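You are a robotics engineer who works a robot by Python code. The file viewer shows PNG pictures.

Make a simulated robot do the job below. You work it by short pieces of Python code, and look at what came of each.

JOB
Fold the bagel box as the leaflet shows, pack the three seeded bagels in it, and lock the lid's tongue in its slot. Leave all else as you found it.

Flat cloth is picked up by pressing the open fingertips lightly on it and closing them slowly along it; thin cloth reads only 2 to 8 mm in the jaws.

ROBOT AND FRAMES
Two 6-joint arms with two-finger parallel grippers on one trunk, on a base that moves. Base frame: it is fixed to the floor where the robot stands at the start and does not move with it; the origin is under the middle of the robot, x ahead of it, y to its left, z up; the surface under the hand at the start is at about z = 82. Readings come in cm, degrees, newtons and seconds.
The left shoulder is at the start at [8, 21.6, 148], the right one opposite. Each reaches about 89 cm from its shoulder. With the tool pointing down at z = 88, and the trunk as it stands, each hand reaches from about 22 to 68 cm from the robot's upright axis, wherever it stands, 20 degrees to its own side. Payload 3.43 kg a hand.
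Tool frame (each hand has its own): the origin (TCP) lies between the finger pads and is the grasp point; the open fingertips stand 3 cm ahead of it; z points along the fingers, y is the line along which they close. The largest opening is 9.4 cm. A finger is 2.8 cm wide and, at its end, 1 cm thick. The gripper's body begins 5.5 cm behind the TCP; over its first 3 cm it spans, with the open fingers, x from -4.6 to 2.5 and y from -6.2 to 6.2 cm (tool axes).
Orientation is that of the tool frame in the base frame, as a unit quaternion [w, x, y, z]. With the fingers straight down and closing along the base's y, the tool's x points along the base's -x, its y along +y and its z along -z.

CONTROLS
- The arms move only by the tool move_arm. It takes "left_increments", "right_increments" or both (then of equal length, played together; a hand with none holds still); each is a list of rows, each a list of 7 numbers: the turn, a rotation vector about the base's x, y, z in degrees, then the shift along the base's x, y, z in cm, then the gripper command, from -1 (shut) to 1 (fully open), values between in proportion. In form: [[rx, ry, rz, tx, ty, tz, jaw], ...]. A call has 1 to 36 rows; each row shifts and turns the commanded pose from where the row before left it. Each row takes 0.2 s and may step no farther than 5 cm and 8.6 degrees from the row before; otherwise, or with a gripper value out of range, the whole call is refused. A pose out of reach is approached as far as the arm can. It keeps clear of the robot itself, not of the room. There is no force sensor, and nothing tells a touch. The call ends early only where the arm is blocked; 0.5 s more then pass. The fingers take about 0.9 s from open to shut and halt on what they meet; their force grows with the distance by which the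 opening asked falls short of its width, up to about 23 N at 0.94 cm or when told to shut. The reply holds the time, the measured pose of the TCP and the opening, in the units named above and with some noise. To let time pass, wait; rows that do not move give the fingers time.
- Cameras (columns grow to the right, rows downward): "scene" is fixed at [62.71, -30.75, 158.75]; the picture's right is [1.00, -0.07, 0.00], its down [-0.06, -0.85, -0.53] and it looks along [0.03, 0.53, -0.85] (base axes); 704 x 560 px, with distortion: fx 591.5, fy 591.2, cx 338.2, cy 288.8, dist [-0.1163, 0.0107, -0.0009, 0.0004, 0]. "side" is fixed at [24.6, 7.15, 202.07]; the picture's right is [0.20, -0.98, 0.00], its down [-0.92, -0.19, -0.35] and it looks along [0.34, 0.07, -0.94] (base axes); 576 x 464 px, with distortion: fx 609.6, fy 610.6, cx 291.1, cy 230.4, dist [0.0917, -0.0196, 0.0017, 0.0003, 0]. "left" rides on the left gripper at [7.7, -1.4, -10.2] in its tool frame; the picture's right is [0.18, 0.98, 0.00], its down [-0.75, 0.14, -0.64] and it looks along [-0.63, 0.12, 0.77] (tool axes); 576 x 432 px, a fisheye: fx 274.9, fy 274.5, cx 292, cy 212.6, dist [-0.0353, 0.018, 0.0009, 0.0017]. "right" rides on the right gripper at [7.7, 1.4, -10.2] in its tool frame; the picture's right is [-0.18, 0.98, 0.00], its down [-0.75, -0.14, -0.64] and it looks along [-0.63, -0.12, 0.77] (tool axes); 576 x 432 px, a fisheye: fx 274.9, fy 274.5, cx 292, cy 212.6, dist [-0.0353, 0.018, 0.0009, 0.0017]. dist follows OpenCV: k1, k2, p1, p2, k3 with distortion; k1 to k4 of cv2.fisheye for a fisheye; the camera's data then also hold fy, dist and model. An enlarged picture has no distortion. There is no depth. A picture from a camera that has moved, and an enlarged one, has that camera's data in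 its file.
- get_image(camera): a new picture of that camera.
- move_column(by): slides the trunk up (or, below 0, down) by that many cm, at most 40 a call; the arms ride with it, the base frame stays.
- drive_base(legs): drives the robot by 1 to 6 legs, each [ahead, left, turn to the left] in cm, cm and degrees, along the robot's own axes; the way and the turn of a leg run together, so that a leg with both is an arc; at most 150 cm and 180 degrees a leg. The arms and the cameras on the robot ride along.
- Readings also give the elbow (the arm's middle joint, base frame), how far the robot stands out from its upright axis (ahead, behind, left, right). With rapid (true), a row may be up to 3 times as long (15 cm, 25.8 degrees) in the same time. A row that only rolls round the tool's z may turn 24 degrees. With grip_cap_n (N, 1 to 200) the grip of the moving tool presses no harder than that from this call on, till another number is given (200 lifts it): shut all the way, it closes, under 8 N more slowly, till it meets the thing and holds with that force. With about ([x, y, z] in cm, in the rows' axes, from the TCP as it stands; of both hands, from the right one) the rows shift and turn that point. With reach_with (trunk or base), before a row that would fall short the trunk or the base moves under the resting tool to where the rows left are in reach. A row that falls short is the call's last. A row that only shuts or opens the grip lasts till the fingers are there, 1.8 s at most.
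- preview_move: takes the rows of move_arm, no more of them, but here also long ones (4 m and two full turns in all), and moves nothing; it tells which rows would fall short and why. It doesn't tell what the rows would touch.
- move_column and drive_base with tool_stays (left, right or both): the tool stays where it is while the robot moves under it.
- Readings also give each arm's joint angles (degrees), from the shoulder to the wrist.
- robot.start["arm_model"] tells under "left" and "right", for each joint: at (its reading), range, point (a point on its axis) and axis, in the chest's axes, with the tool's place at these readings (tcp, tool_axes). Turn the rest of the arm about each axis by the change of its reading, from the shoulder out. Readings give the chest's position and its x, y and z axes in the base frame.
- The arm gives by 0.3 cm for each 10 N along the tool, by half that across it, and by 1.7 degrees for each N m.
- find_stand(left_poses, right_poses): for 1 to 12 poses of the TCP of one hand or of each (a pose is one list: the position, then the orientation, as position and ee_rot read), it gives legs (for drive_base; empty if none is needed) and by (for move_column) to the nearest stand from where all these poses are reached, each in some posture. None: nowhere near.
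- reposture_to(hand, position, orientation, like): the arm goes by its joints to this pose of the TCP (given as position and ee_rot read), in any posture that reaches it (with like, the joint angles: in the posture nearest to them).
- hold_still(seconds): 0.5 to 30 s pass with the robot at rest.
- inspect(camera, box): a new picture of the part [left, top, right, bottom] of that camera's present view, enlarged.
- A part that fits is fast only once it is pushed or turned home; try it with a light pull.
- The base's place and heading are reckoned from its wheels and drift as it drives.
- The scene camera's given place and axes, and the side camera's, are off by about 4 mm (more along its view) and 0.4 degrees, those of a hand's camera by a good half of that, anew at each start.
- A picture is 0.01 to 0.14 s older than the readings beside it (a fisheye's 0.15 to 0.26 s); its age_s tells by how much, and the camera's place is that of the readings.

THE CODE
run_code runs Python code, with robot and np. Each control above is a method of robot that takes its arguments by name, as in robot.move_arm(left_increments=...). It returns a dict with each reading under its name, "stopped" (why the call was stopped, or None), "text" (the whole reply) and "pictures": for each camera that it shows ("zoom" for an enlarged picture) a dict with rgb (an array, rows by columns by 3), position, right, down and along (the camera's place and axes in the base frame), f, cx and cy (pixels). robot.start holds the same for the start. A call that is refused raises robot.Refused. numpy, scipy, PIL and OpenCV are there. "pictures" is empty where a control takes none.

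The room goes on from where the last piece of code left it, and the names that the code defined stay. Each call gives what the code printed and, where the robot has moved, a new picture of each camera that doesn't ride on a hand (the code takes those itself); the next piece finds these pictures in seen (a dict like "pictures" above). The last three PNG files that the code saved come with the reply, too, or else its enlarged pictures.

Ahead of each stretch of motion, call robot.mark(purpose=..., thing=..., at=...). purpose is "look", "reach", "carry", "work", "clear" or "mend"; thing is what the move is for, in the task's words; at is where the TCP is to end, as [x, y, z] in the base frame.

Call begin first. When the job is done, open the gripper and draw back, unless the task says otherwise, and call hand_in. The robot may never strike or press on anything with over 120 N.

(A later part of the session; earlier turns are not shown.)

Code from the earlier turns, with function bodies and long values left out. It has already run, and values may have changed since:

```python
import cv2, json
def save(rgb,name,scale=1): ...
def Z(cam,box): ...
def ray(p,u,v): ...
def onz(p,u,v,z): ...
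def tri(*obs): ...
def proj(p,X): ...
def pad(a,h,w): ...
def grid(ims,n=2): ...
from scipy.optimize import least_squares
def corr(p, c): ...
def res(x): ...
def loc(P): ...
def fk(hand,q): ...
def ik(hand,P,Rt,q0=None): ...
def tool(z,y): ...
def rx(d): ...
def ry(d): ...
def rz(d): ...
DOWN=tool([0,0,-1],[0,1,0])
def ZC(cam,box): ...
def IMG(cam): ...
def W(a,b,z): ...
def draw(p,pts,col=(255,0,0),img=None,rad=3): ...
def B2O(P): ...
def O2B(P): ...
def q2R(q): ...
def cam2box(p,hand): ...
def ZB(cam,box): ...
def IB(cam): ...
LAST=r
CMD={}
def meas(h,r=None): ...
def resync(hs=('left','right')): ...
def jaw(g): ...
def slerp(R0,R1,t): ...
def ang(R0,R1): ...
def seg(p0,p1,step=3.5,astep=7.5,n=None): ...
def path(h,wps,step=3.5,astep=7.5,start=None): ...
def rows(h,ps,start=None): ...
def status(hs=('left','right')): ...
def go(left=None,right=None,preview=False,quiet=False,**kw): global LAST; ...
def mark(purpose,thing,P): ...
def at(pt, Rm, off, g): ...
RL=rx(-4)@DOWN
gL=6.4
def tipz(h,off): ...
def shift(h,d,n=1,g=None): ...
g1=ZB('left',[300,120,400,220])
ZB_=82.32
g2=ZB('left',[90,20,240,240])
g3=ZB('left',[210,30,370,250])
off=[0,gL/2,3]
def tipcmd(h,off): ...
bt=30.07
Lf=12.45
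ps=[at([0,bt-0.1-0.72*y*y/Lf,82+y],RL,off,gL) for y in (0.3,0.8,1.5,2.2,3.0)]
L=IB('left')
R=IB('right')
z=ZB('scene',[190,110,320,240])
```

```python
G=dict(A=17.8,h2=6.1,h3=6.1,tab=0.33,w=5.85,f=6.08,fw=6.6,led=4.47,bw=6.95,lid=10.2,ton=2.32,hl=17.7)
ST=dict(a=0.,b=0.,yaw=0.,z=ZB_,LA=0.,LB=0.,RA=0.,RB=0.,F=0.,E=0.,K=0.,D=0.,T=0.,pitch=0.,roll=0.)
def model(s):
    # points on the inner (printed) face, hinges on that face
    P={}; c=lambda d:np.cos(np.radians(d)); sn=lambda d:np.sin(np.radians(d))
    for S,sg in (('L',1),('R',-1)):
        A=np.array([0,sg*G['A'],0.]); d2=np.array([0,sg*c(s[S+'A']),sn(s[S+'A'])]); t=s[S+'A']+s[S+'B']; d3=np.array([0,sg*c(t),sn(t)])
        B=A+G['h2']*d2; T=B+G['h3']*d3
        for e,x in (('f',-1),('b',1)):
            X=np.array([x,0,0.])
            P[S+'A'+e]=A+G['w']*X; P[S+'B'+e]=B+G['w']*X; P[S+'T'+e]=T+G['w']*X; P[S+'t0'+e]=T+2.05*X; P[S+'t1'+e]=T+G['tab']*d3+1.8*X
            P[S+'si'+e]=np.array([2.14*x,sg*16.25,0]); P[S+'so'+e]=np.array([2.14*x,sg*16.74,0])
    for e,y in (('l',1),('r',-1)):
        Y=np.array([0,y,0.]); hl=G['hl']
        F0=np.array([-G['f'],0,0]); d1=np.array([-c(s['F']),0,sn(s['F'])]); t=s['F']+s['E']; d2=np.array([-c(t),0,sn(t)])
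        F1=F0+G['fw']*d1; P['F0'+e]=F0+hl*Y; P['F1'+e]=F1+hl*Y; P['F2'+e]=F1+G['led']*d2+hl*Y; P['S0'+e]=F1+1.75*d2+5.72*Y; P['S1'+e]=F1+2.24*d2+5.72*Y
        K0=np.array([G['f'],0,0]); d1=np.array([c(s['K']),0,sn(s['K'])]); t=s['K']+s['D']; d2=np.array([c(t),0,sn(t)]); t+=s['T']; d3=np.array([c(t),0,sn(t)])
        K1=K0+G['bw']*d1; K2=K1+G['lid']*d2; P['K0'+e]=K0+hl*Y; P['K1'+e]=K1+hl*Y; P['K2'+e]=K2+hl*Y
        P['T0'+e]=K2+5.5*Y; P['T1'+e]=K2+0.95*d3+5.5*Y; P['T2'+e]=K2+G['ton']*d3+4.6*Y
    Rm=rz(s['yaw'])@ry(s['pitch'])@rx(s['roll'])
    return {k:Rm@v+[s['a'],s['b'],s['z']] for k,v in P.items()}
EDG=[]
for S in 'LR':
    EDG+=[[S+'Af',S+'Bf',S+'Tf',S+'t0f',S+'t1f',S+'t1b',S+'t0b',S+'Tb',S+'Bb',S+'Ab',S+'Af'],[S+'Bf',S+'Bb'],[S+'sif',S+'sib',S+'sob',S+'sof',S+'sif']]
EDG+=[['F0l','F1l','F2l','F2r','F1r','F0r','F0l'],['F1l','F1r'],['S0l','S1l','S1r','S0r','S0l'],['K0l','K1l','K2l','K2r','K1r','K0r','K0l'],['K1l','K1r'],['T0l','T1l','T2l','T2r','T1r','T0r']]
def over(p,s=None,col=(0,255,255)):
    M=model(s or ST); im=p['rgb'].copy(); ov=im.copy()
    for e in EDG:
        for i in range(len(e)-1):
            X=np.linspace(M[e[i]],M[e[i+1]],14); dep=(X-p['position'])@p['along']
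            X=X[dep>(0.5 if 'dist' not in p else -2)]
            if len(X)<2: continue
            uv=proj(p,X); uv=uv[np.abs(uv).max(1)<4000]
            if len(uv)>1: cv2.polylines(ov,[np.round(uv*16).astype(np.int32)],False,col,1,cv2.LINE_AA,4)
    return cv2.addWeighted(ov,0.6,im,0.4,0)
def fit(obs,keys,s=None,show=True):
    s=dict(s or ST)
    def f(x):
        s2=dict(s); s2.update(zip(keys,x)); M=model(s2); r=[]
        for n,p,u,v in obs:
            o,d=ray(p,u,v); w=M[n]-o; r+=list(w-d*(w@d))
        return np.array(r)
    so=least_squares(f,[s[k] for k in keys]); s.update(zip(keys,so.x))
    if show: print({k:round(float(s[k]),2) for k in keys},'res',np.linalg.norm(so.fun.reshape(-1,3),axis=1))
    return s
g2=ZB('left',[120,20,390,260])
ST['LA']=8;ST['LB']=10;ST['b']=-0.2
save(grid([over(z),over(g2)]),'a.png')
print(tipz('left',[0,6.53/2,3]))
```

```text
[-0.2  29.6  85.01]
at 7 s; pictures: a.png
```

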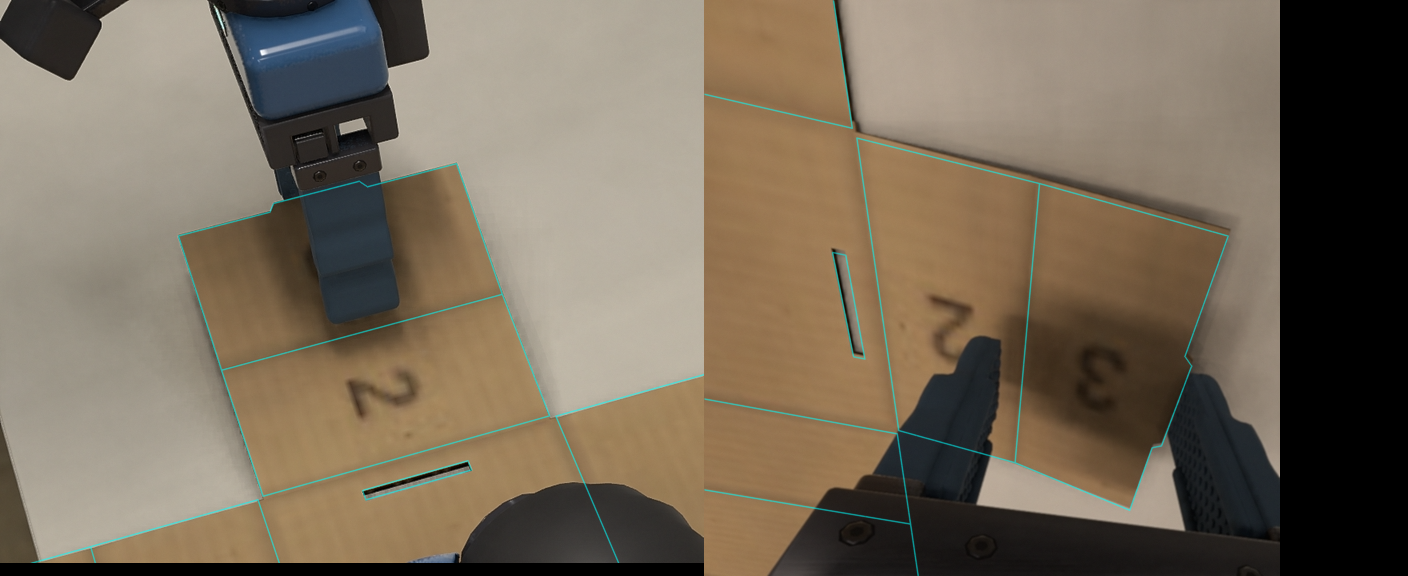

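```python
def chain(sg,A,th,ga,s,t=0.3,zA=None):
    # point on the outer face, s along panel 3 from crease B
    r=np.radians; zA=ZB_ if zA is None else zA
    b=6.1*np.cos(r(th))+s*np.cos(r(th+ga))+t*np.sin(r(th+ga)); z=6.1*np.sin(r(th))+s*np.sin(r(th+ga))-t*np.cos(r(th+ga))
    return np.array([0,A+sg*b,zA+z])
pts=[chain(1,17.55,th,ga,s) for th,ga,s in [(11,18,6.35),(15,26,6.3),(20,33,6.2),(26,39,6.1),(33,44,5.9),(44,42,5.0),(56,34,3.8),(68,28,2.7),(80,25,2.0),(92,24,1.6),(102,24,1.5)]]
print(np.array(pts))
ps=[at(p,RL,off,gL) for p in pts]
mark('work','left end wall of the box',ps[-1][0])
go(ps)
L=IB('left'); R=IB('right'); z=ZB('scene',[190,110,330,250]); save(grid([L['rgb'],R['rgb'],z['rgb']]),'a.png')
```

```text
[[ 0.   29.24 86.3 ]
 [ 0.   28.39 87.81]
 [ 0.   27.25 89.18]
 [ 0.   25.88 90.4 ]
 [ 0.   24.29 91.32]
 [ 0.   22.59 91.52]
 [ 0.   21.26 91.18]
 [ 0.   19.85 90.69]
 [ 0.   18.38 90.34]
 [ 0.   16.91 89.99]
 [ 0.   15.64 89.68]]
left at [ 0.04 12.52 93.05] err [ 0.04 -0.14  0.16] rot err [ 0.14 -0.27 -0.21] gap 6.47 q [-10.7, 8.0, 0.0, 90.1, 3.9, -97.2, 10.8]
at 10 s; pictures: scene, side, a.png
```

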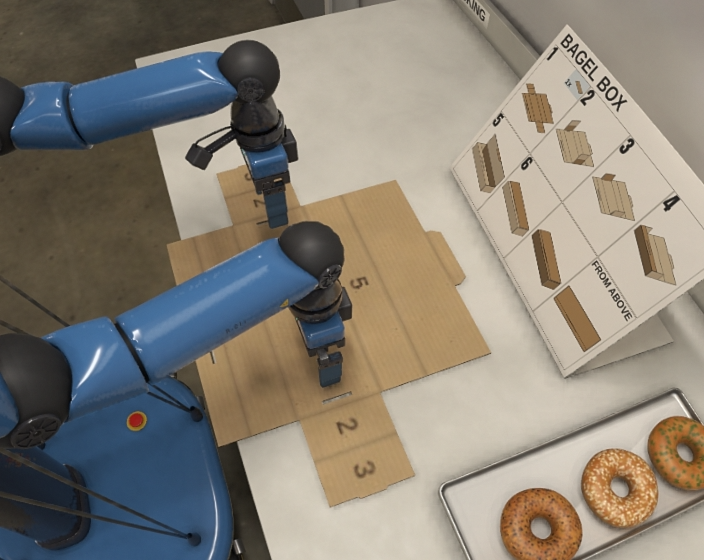

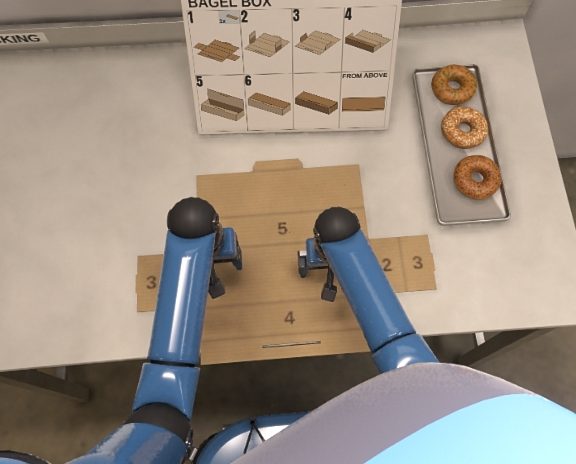

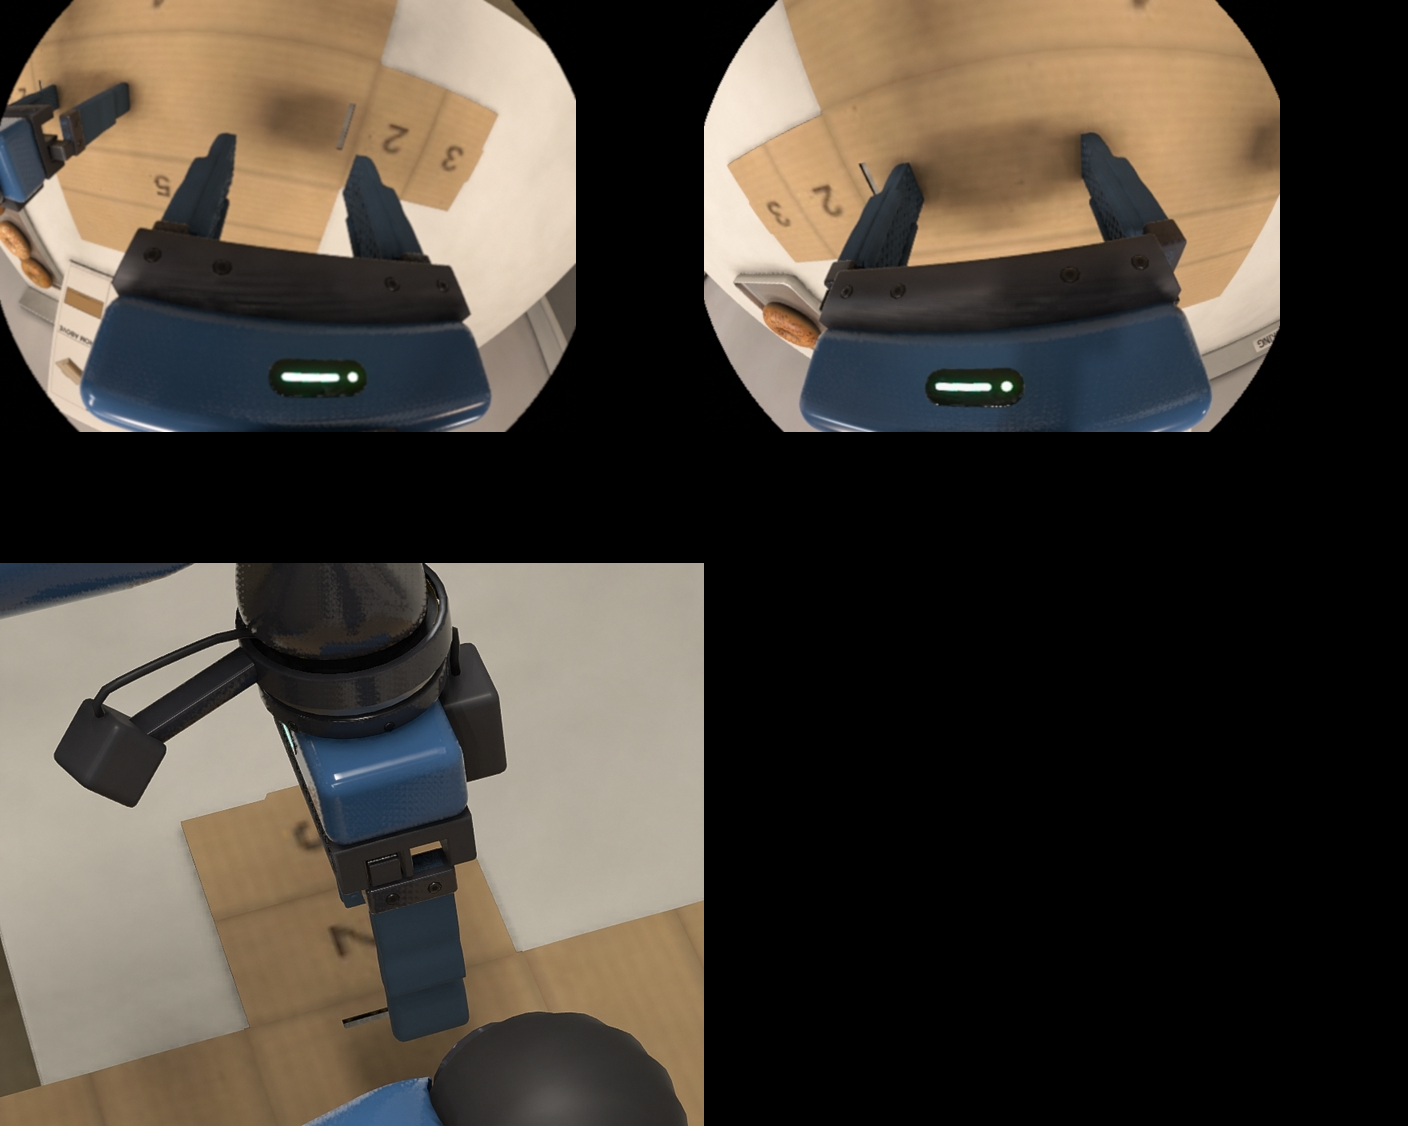

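```python
p1=at([0,30.6,82.0],RL,off,gL)
PL=path('left',[[p1[0]+[0,-3,4],RL,gL,3.8],[p1[0]+[0,0,1.2],RL,gL,2.5],p1+[0.7]])
mark('mend','left end wall of the box',p1[0])
go(PL)
print(tipz('left',[0,gL/2,3]))
g1=ZB('left',[300,120,400,220]); g2=ZB('left',[120,20,390,260]); ST.update(LA=0,LB=0)
save(grid([g1['rgb'],over(g2)]),'a.png')
```

```text
left at [-0.13 27.59 85.33] err [-0.13 -0.02  0.11] rot err [-0.05 -0.01 -0.11] gap 6.47 q [10.6, 9.3, 0.0, 74.6, 4.0, -84.5, -11.5]
[-0.12 30.57 82.11]
at 12 s; pictures: scene, side, a.png
```

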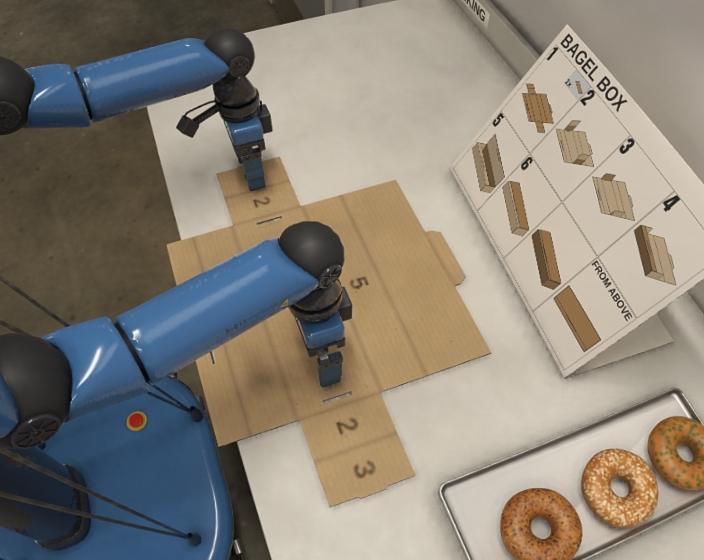

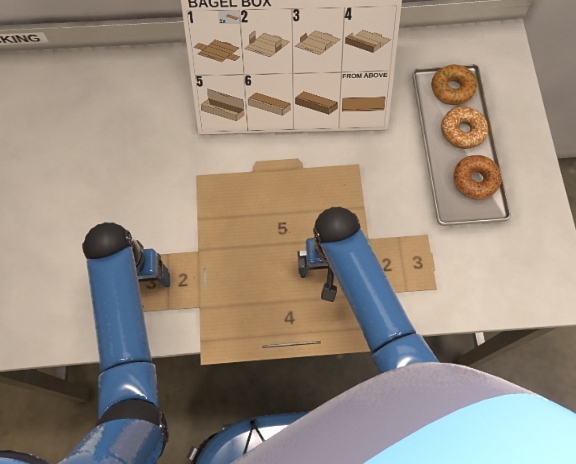

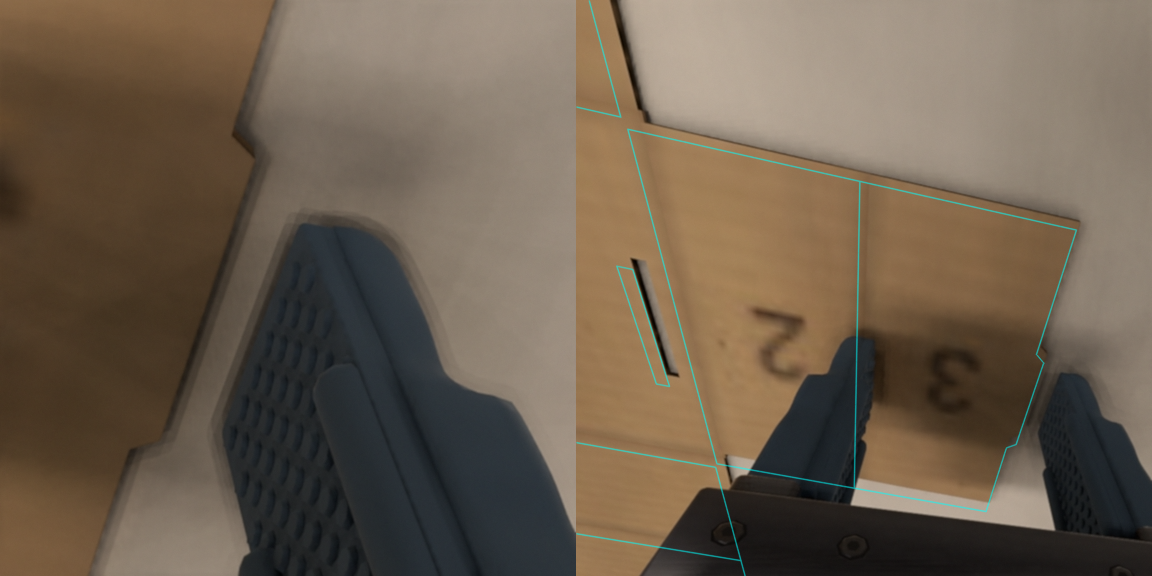

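```python
def hold(t=0.5):
    global LAST
    LAST=robot.hold_still(seconds=t)
hold(); status()
g1=ZB('left',[300,120,400,220]); g2=ZB('left',[120,20,390,260]); print(g2['age_s'])
s2=dict(ST,z=82.05)
save(grid([g1['rgb'],over(g2,s2)]),'a.png')
P,Rm=meas('left'); 
for u,v in [(301,228),(224,425)]:
    o,d=ray(g1,u,v); o=Rm.T@(o-P); d=Rm.T@d; print('ray at pad plane',o+d*(6.47/2-o[1])/d[1], 'at z=3',o+d*(3-o[2])/d[2],'at 3.3',o+d*(3.3-o[2])/d[2])
```

```text
left at [-0.14 27.6  85.35] err [-0.14 -0.02  0.13] rot err [-0.07 -0.12 -0.1 ] gap 6.47 q [10.6, 9.2, 0.0, 74.7, 3.9, -84.5, -11.5]
right at [-0.19 -9.01 85.39] err [-0.19 -0.01  0.44] rot err [-0.02 -0.11 -0.11] gap 9.35 q [-17.6, 10.9, 0.0, 72.5, 0.0, -83.4, 18.1]
0.22
ray at pad plane [1.69 3.23 2.19] at z=3 [1.31 3.53 3.  ] at 3.3 [1.17 3.64 3.3 ]
ray at pad plane [-0.75  3.23  2.27] at z=3 [-1.23  3.5   3.  ] at 3.3 [-1.43  3.61  3.3 ]
at 12 s; pictures: scene, side, a.png
```

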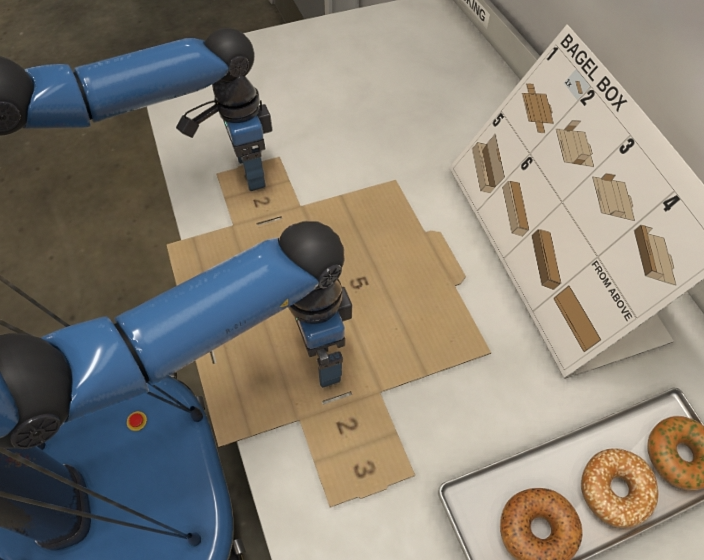

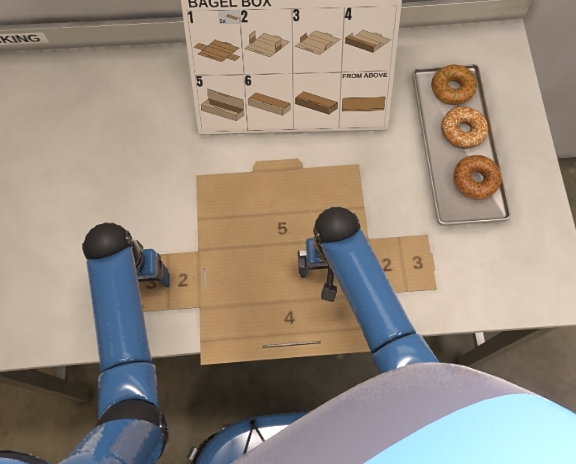

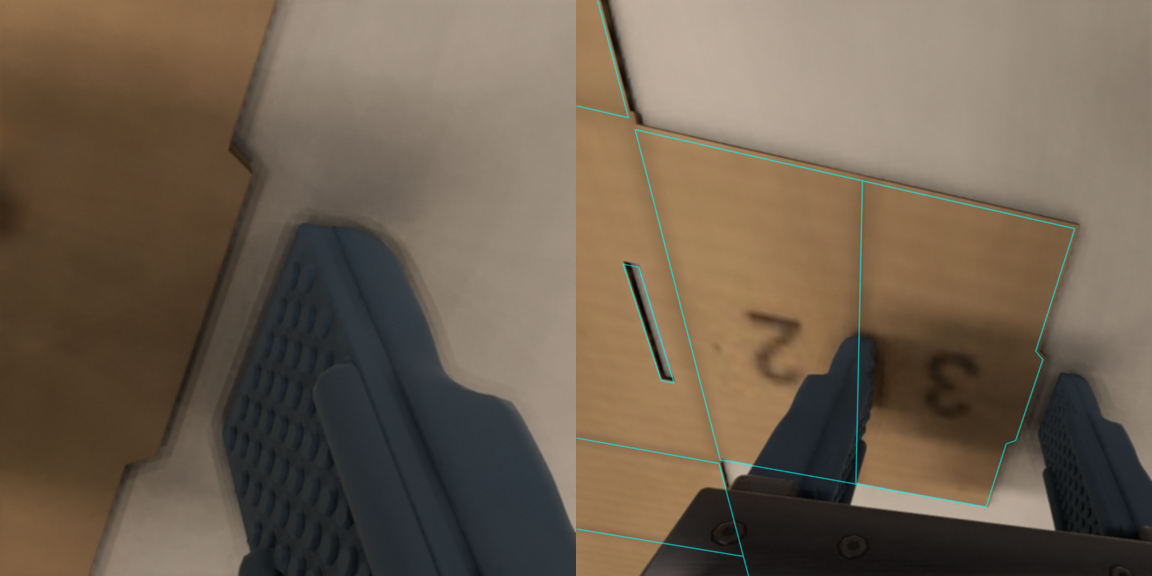

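```python
ST.update(z=82.05,b=-0.2,a=-0.12)
Ab=17.6; r0=29.93-Ab
def arc(phi,dr,sg=1,Ab=Ab,r0=r0,a=0): return np.array([a,Ab+sg*(r0-dr)*np.cos(np.radians(phi)),81.98+(r0-dr)*np.sin(np.radians(phi))])
ps=[at(arc(0,-0.3),RL,off,gL),at(arc(0,0),RL,off,gL)]+[at(arc(p,d),RL,off,gL) for p,d in [(1.5,.03),(4,.08),(8,.15),(13,.24),(18,.32),(22,.38)]]
mark('work','left end wall of the box',ps[-1][0])
go(ps); hold()
g1=ZB('left',[300,110,410,220]); g2=ZB('left',[120,20,390,260]); z=ZB('scene',[190,100,330,240])
ST.update(LA=12,LB=20)
save(grid([g1['rgb'],over(g2),over(z)]),'a.png'); status(['left'])
```

```text
left at [-0.14 25.71 89.62] err [-0.14  0.02 -0.05] rot err [-0.07 -0.12  0.02] gap 6.47 q [7.9, 7.5, 0.0, 84.8, 3.9, -92.7, -8.2]
left at [-0.14 25.72 89.62] err [-0.14  0.03 -0.05] rot err [-0.07 -0.12 -0.1 ] gap 6.47 q [7.9, 7.6, 0.0, 84.7, 4.0, -92.7, -8.2]
at 15 s; pictures: scene, side, a.png
```

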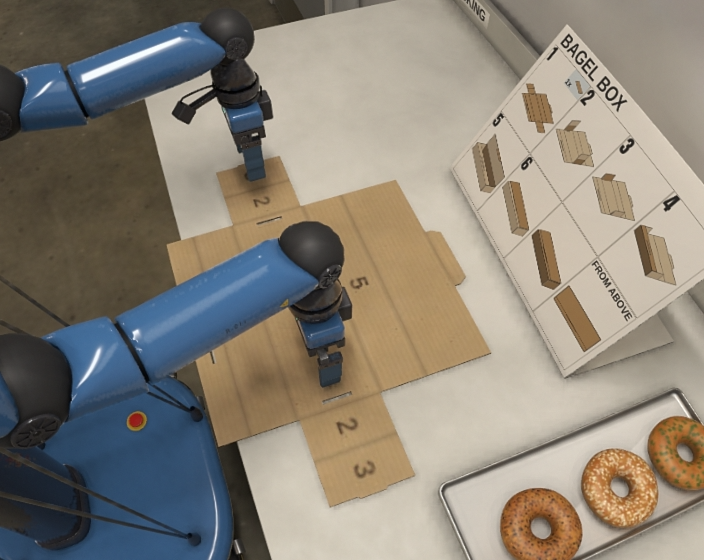

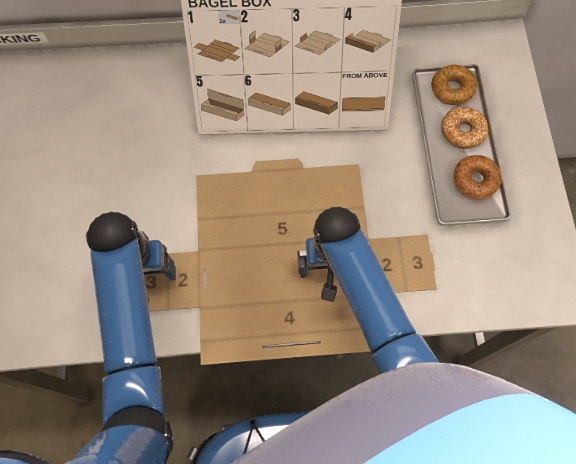

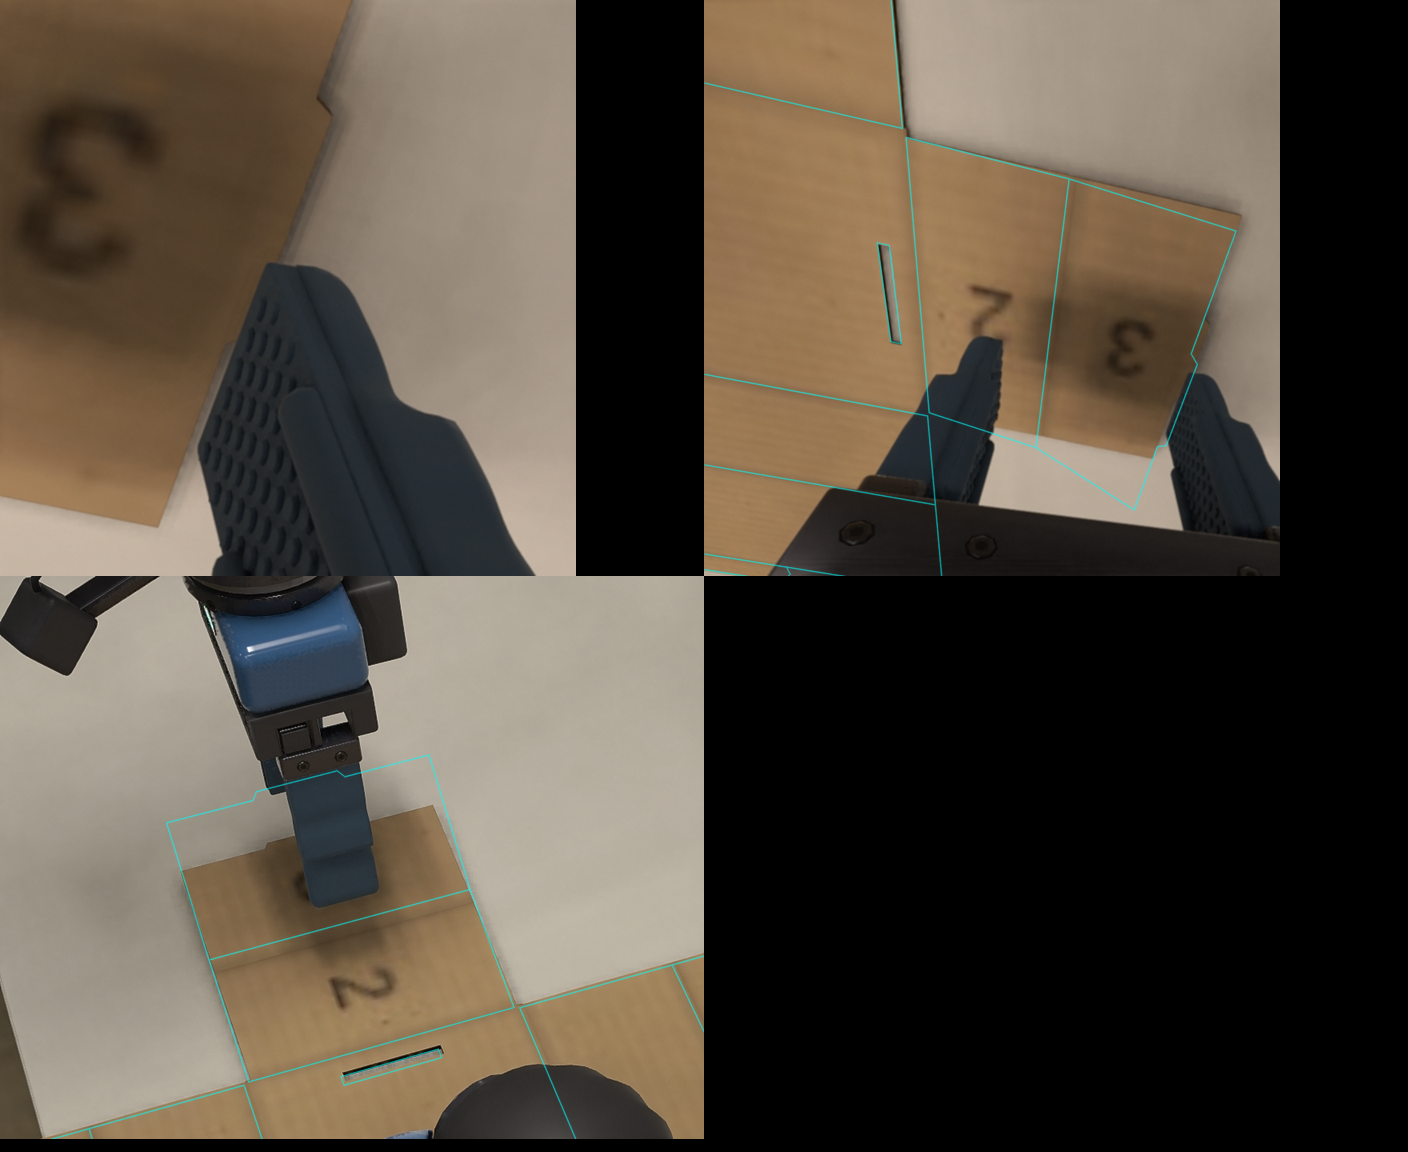

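```python
obs=[('LTf',g2,1241-704,215),('LTb',g2,1154-704,458),('LAf',g2,908-704,137),('LBf',g2,1072-704,178),('Lsif',g2,877-704,243),('Lsob',g2,901-704,344),
('LTf',z,181,870-576),('LTb',z,433,805-576),('LAf',z,247,1082-576),('LAb',z,516,1006-576),('LBf',z,213,972-576),('LBb',z,475,902-576)]
s2=fit(obs,['a','b','yaw','LA','LB'])
print(model(s2)['Lt1f'])
print(tri((g2,1241-704,215),(z,181,870-576)),tri((g2,1154-704,458),(z,433,805-576)),tri((g2,908-704,137),(z,247,1082-576)))
```

```text
{'a': -0.1, 'b': -0.18, 'yaw': -0.1, 'LA': 2.53, 'LB': -1.41} res [0.06 0.17 0.08 0.13 0.03 0.01 0.09 0.07 0.11 0.06 0.01 0.14]
[-1.85 30.14 82.45]
(array([-5.89, 29.84, 82.46]), [0.07, 0.07]) (array([ 5.9 , 30.02, 82.19]), [0.03, 0.03]) (array([-6.  , 17.65, 81.97]), [0.03, 0.03])
at 15 s; pictures: none, as the robot has not moved
```

```python
gL=7.0; off=[0,gL/2,3]; RL=rx(-5)@DOWN
ps=path('left',[at([0,30.5,84.5],RL,off,gL)+[2.5],at([0,30.6,82.6],RL,off,gL)+[2],at([0,30.55,81.97],RL,off,gL)+[0.7]])
ps+=[at([0,30.2,81.97],RL,off,gL),at([0,29.92,81.97],RL,off,gL)]
mark('mend','left end wall of the box',ps[-1][0])
go(ps); hold(); status(['left']); print(tipz('left',off))
g1=ZB('left',[300,120,400,220]); g2=ZB('left',[120,20,390,260]); z=ZB('scene',[190,100,330,240])
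ST.update(a=-0.1,b=-0.18,LA=0,LB=0)
save(grid([g1['rgb'],over(g2),over(z)]),'a.png')
```

```text
left at [-0.18 26.79 85.45] err [-0.18  0.09  0.19] rot err [ 0.26  0.09 -0.1 ] gap 7.05 q [9.7, 9.2, 0.0, 74.7, 4.6, -84.9, -10.6]
left at [-0.19 26.78 85.44] err [-0.19  0.08  0.18] rot err [ 0.26  0.09 -0.1 ] gap 7.06 q [9.7, 9.2, 0.0, 74.8, 4.6, -84.9, -10.5]
[-0.18 30.02 82.16]
at 17 s; pictures: scene, side, a.png
```

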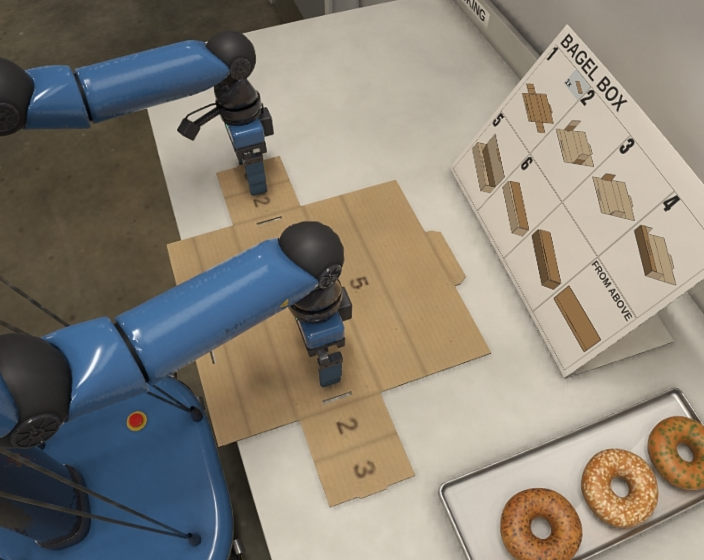

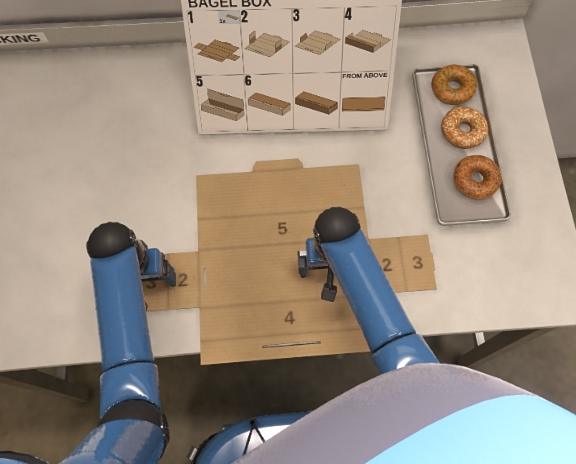

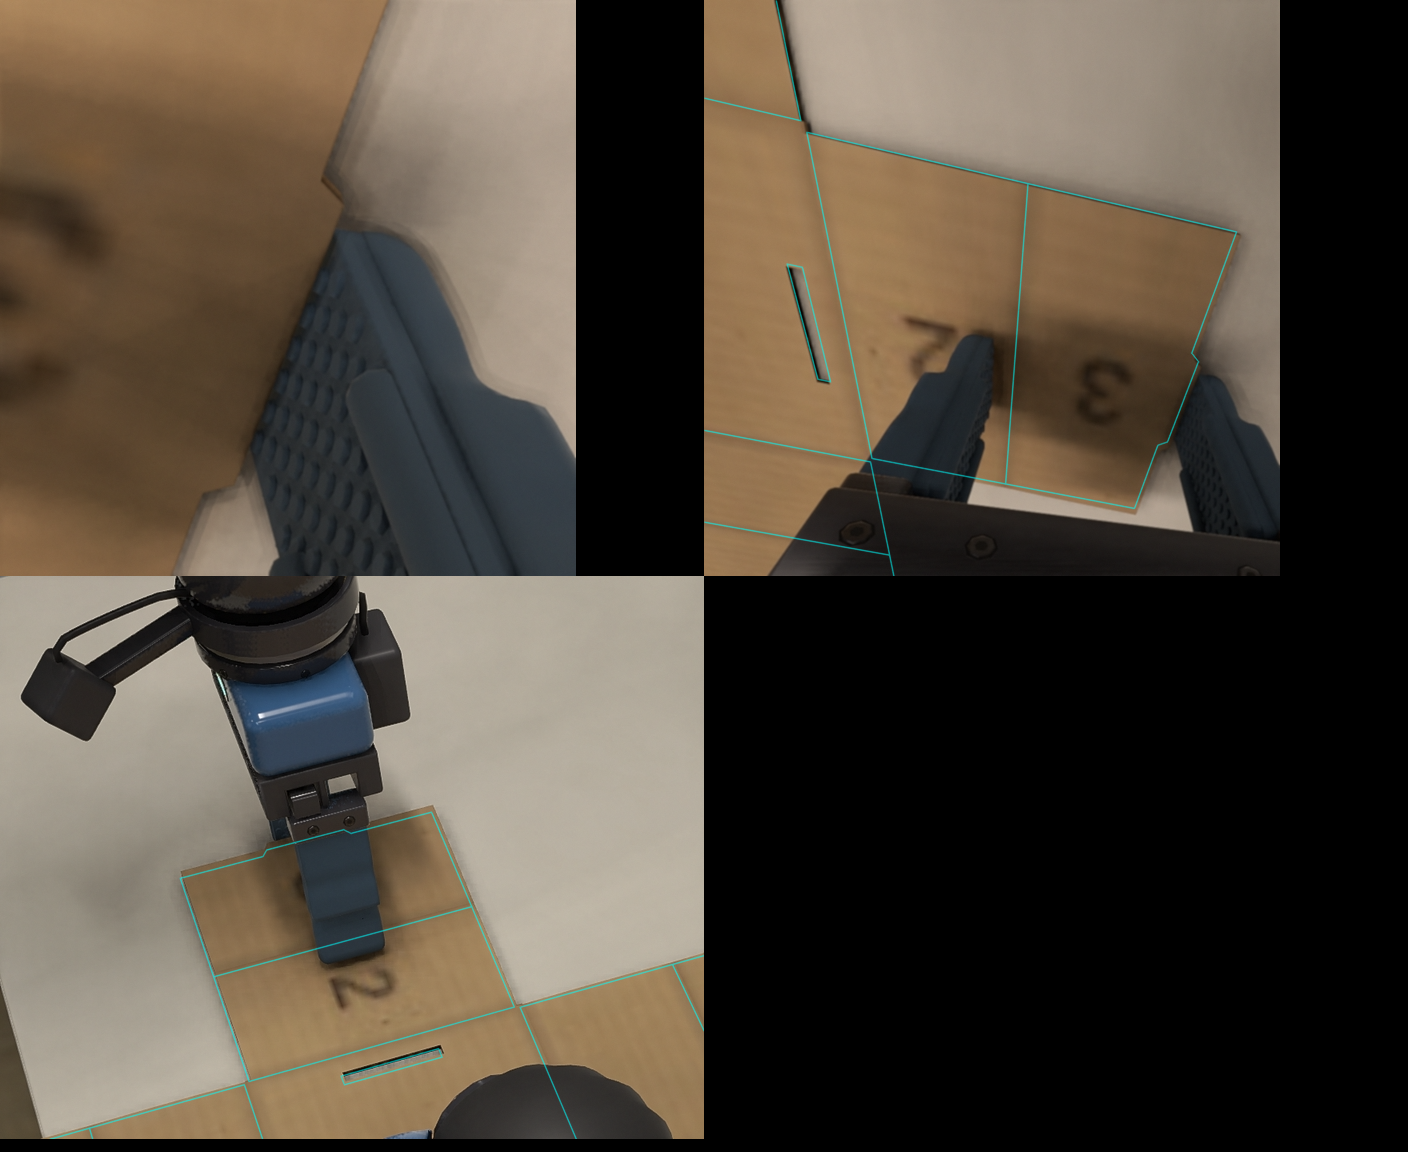

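```python
off=[0,gL/2,2.75]
print(tipcmd('left',off))
r0=tipcmd('left',off)[1]-Ab
def arc(phi,dr,sg=1,Ab=Ab,r0=r0,a=0,z0=82.38): return np.array([a,Ab+sg*(r0-dr)*np.cos(np.radians(phi)),z0+(r0-dr)*np.sin(np.radians(phi))])
ps=[at(arc(p,d),rx(-t)@DOWN,off,gL) for p,d,t in [(0,.04,5),(1.5,.07,6),(4,.12,9),(8,.18,13),(12,.25,17)]]
mark('work','left end wall of the box',ps[-1][0])
go(ps); hold(); status(['left']); print(tipz('left',off))
g1=ZB('left',[300,120,400,220]); g2=ZB('left',[120,20,390,260]); z=ZB('scene',[190,100,330,240])
ST.update(LA=6,LB=14)
save(grid([g1['rgb'],over(g2),over(z)]),'a.png')
```

```text
[ 0.   29.94 82.22]
left at [-0.17 26.87 88.74] err [-0.17 -0.02  0.19] rot err [ 0.38 -0.11 -0.16] gap 7.12 q [15.6, 9.8, 0.0, 78.5, 15.9, -92.8, -15.9]
left at [-0.17 26.86 88.79] err [-0.17 -0.03  0.24] rot err [ 0.38 -0.11 -0.16] gap 7.11 q [15.7, 9.8, 0.0, 78.6, 15.9, -92.9, -15.9]
[-0.16 29.43 85.15]
at 19 s; pictures: scene, side, a.png
```

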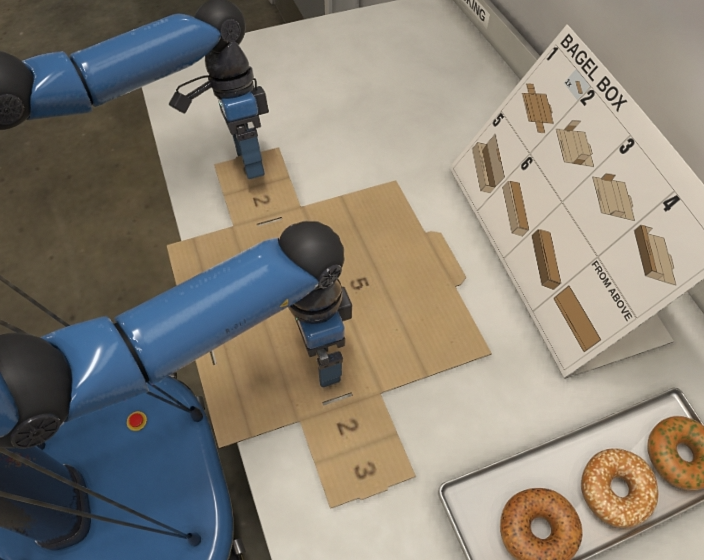

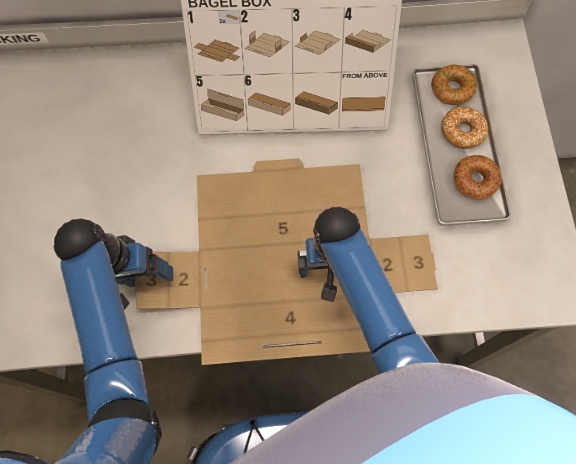

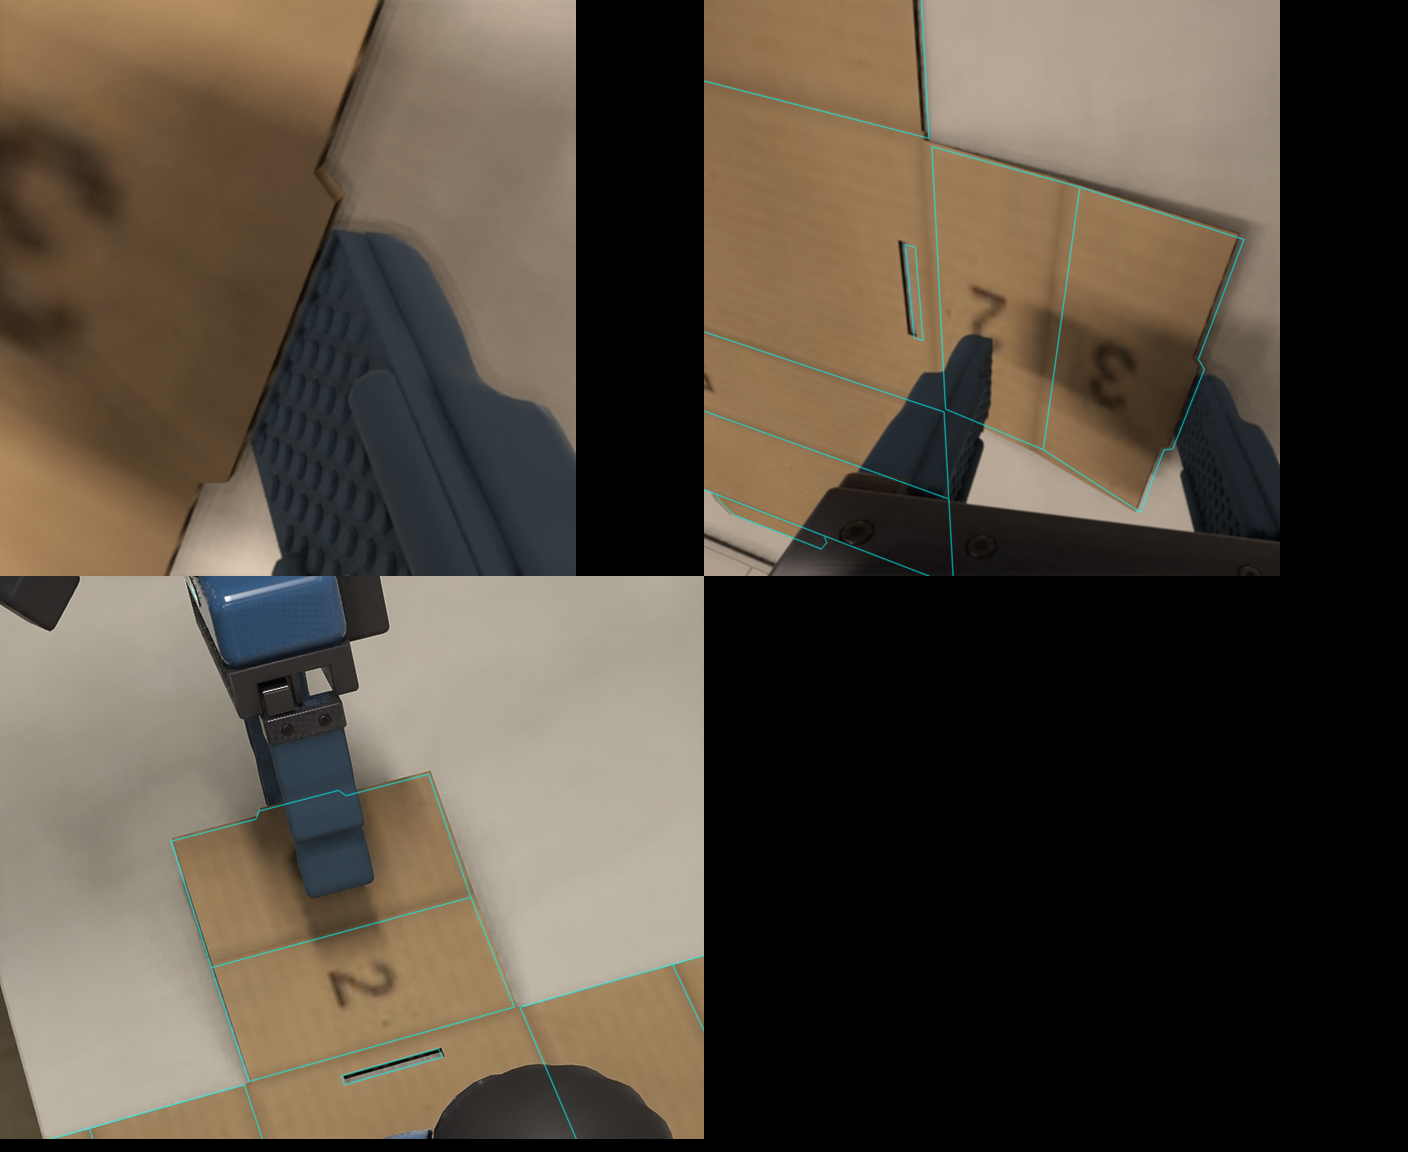

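```python
ps=[at(arc(p,d),rx(-t)@DOWN,off,gL) for p,d,t in [(15,.36,20),(19,.5,23),(24,.66,26),(30,.82,28)]]
go(ps); hold(); status(['left']); print(tipz('left',off))
g1=ZB('left',[290,120,410,240]); g2=ZB('left',[120,20,390,260]); z=ZB('scene',[190,90,330,240])
ST.update(LA=17,LB=28,b=-0.4)
save(grid([g1['rgb'],over(g2),over(z)]),'a.png')
```

```text
left at [-0.11 25.92 92.43] err [-0.11  0.14  0.22] rot err [ 0.15 -0.2  -0.17] gap 7.06 q [19.1, 10.8, 0.0, 81.1, 26.6, -100.6, -16.6]
left at [-0.16 25.9  92.42] err [-0.16  0.12  0.21] rot err [ 0.05 -0.16 -0.06] gap 7.05 q [19.2, 10.7, 0.0, 81.2, 26.7, -100.6, -16.6]
[-0.15 27.7  88.35]
at 20 s; pictures: scene, side, a.png
```

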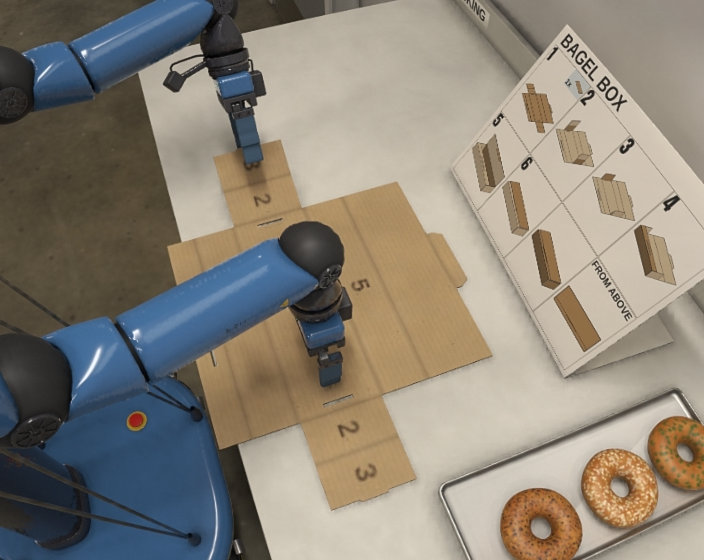

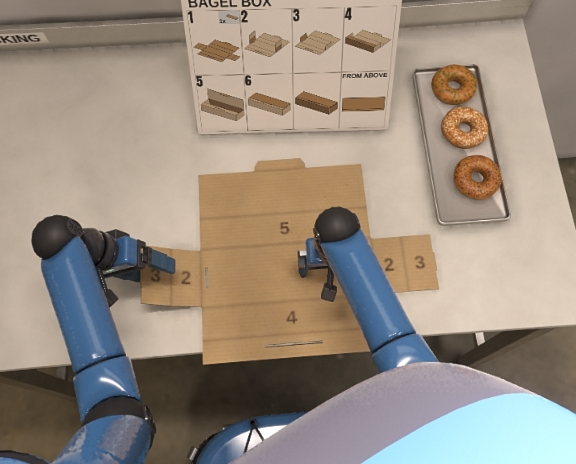

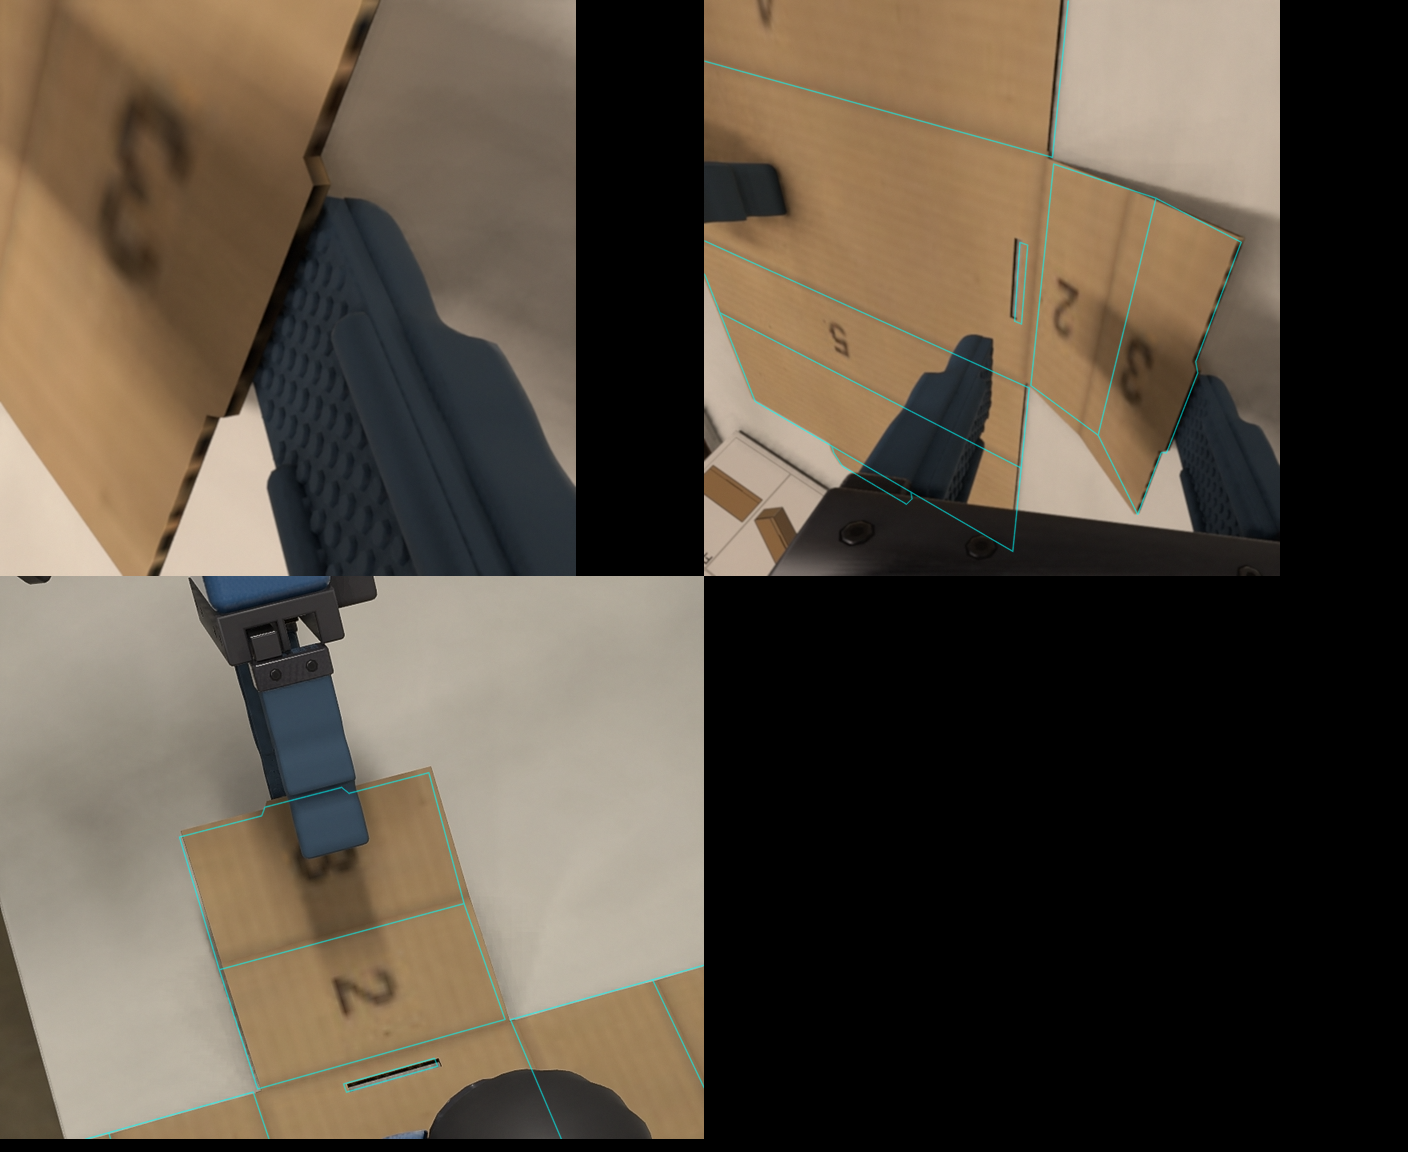

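```python
status()
g3=ZB('scene',[290,370,440,520]); g4=ZB('right',[10,60,290,260])
obs=[('LTf',g2,1238-704,236),('LTb',g2,1134-704,514),('LAf',g2,1049-704,159),('LBf',g2,1132-704,189),('LBb',g2,1082-704,432),('LAb',g2,1025-704,385),('Lsif',g2,1014-704,239),
('LTf',z,181,831-576),('LTb',z,432,767-576),('LAf',z,257,1086-576),('LAb',z,510,1018-576),('LBf',z,218,966-576),('LBb',z,470,900-576),('Lsob',z,438,1059-576)]
s2=fit(obs,['a','b','z','yaw','LA','LB'])
save(grid([over(g3,dict(s2,z=82.05)),over(g4,dict(s2,z=82.05))]),'a.png')
```

```text
left at [-0.16 25.9  92.42] err [-0.16  0.12  0.21] rot err [ 0.05 -0.16 -0.06] gap 7.05 q [19.2, 10.7, 0.0, 81.2, 26.7, -100.6, -16.6]
right at [-0.18 -9.02 85.39] err [-0.18 -0.02  0.44] rot err [-0.02 -0.11 -0.11] gap 9.34 q [-17.6, 10.9, 0.0, 72.6, 0.0, -83.4, 18.1]
{'a': -0.16, 'b': -0.7, 'z': 82.21, 'yaw': -0.15, 'LA': 23.81, 'LB': 14.18} res [0.17 0.15 0.17 0.22 0.3  0.07 0.08 0.13 0.17 0.23 0.24 0.04 0.19 0.14]
at 20 s; pictures: a.png
```

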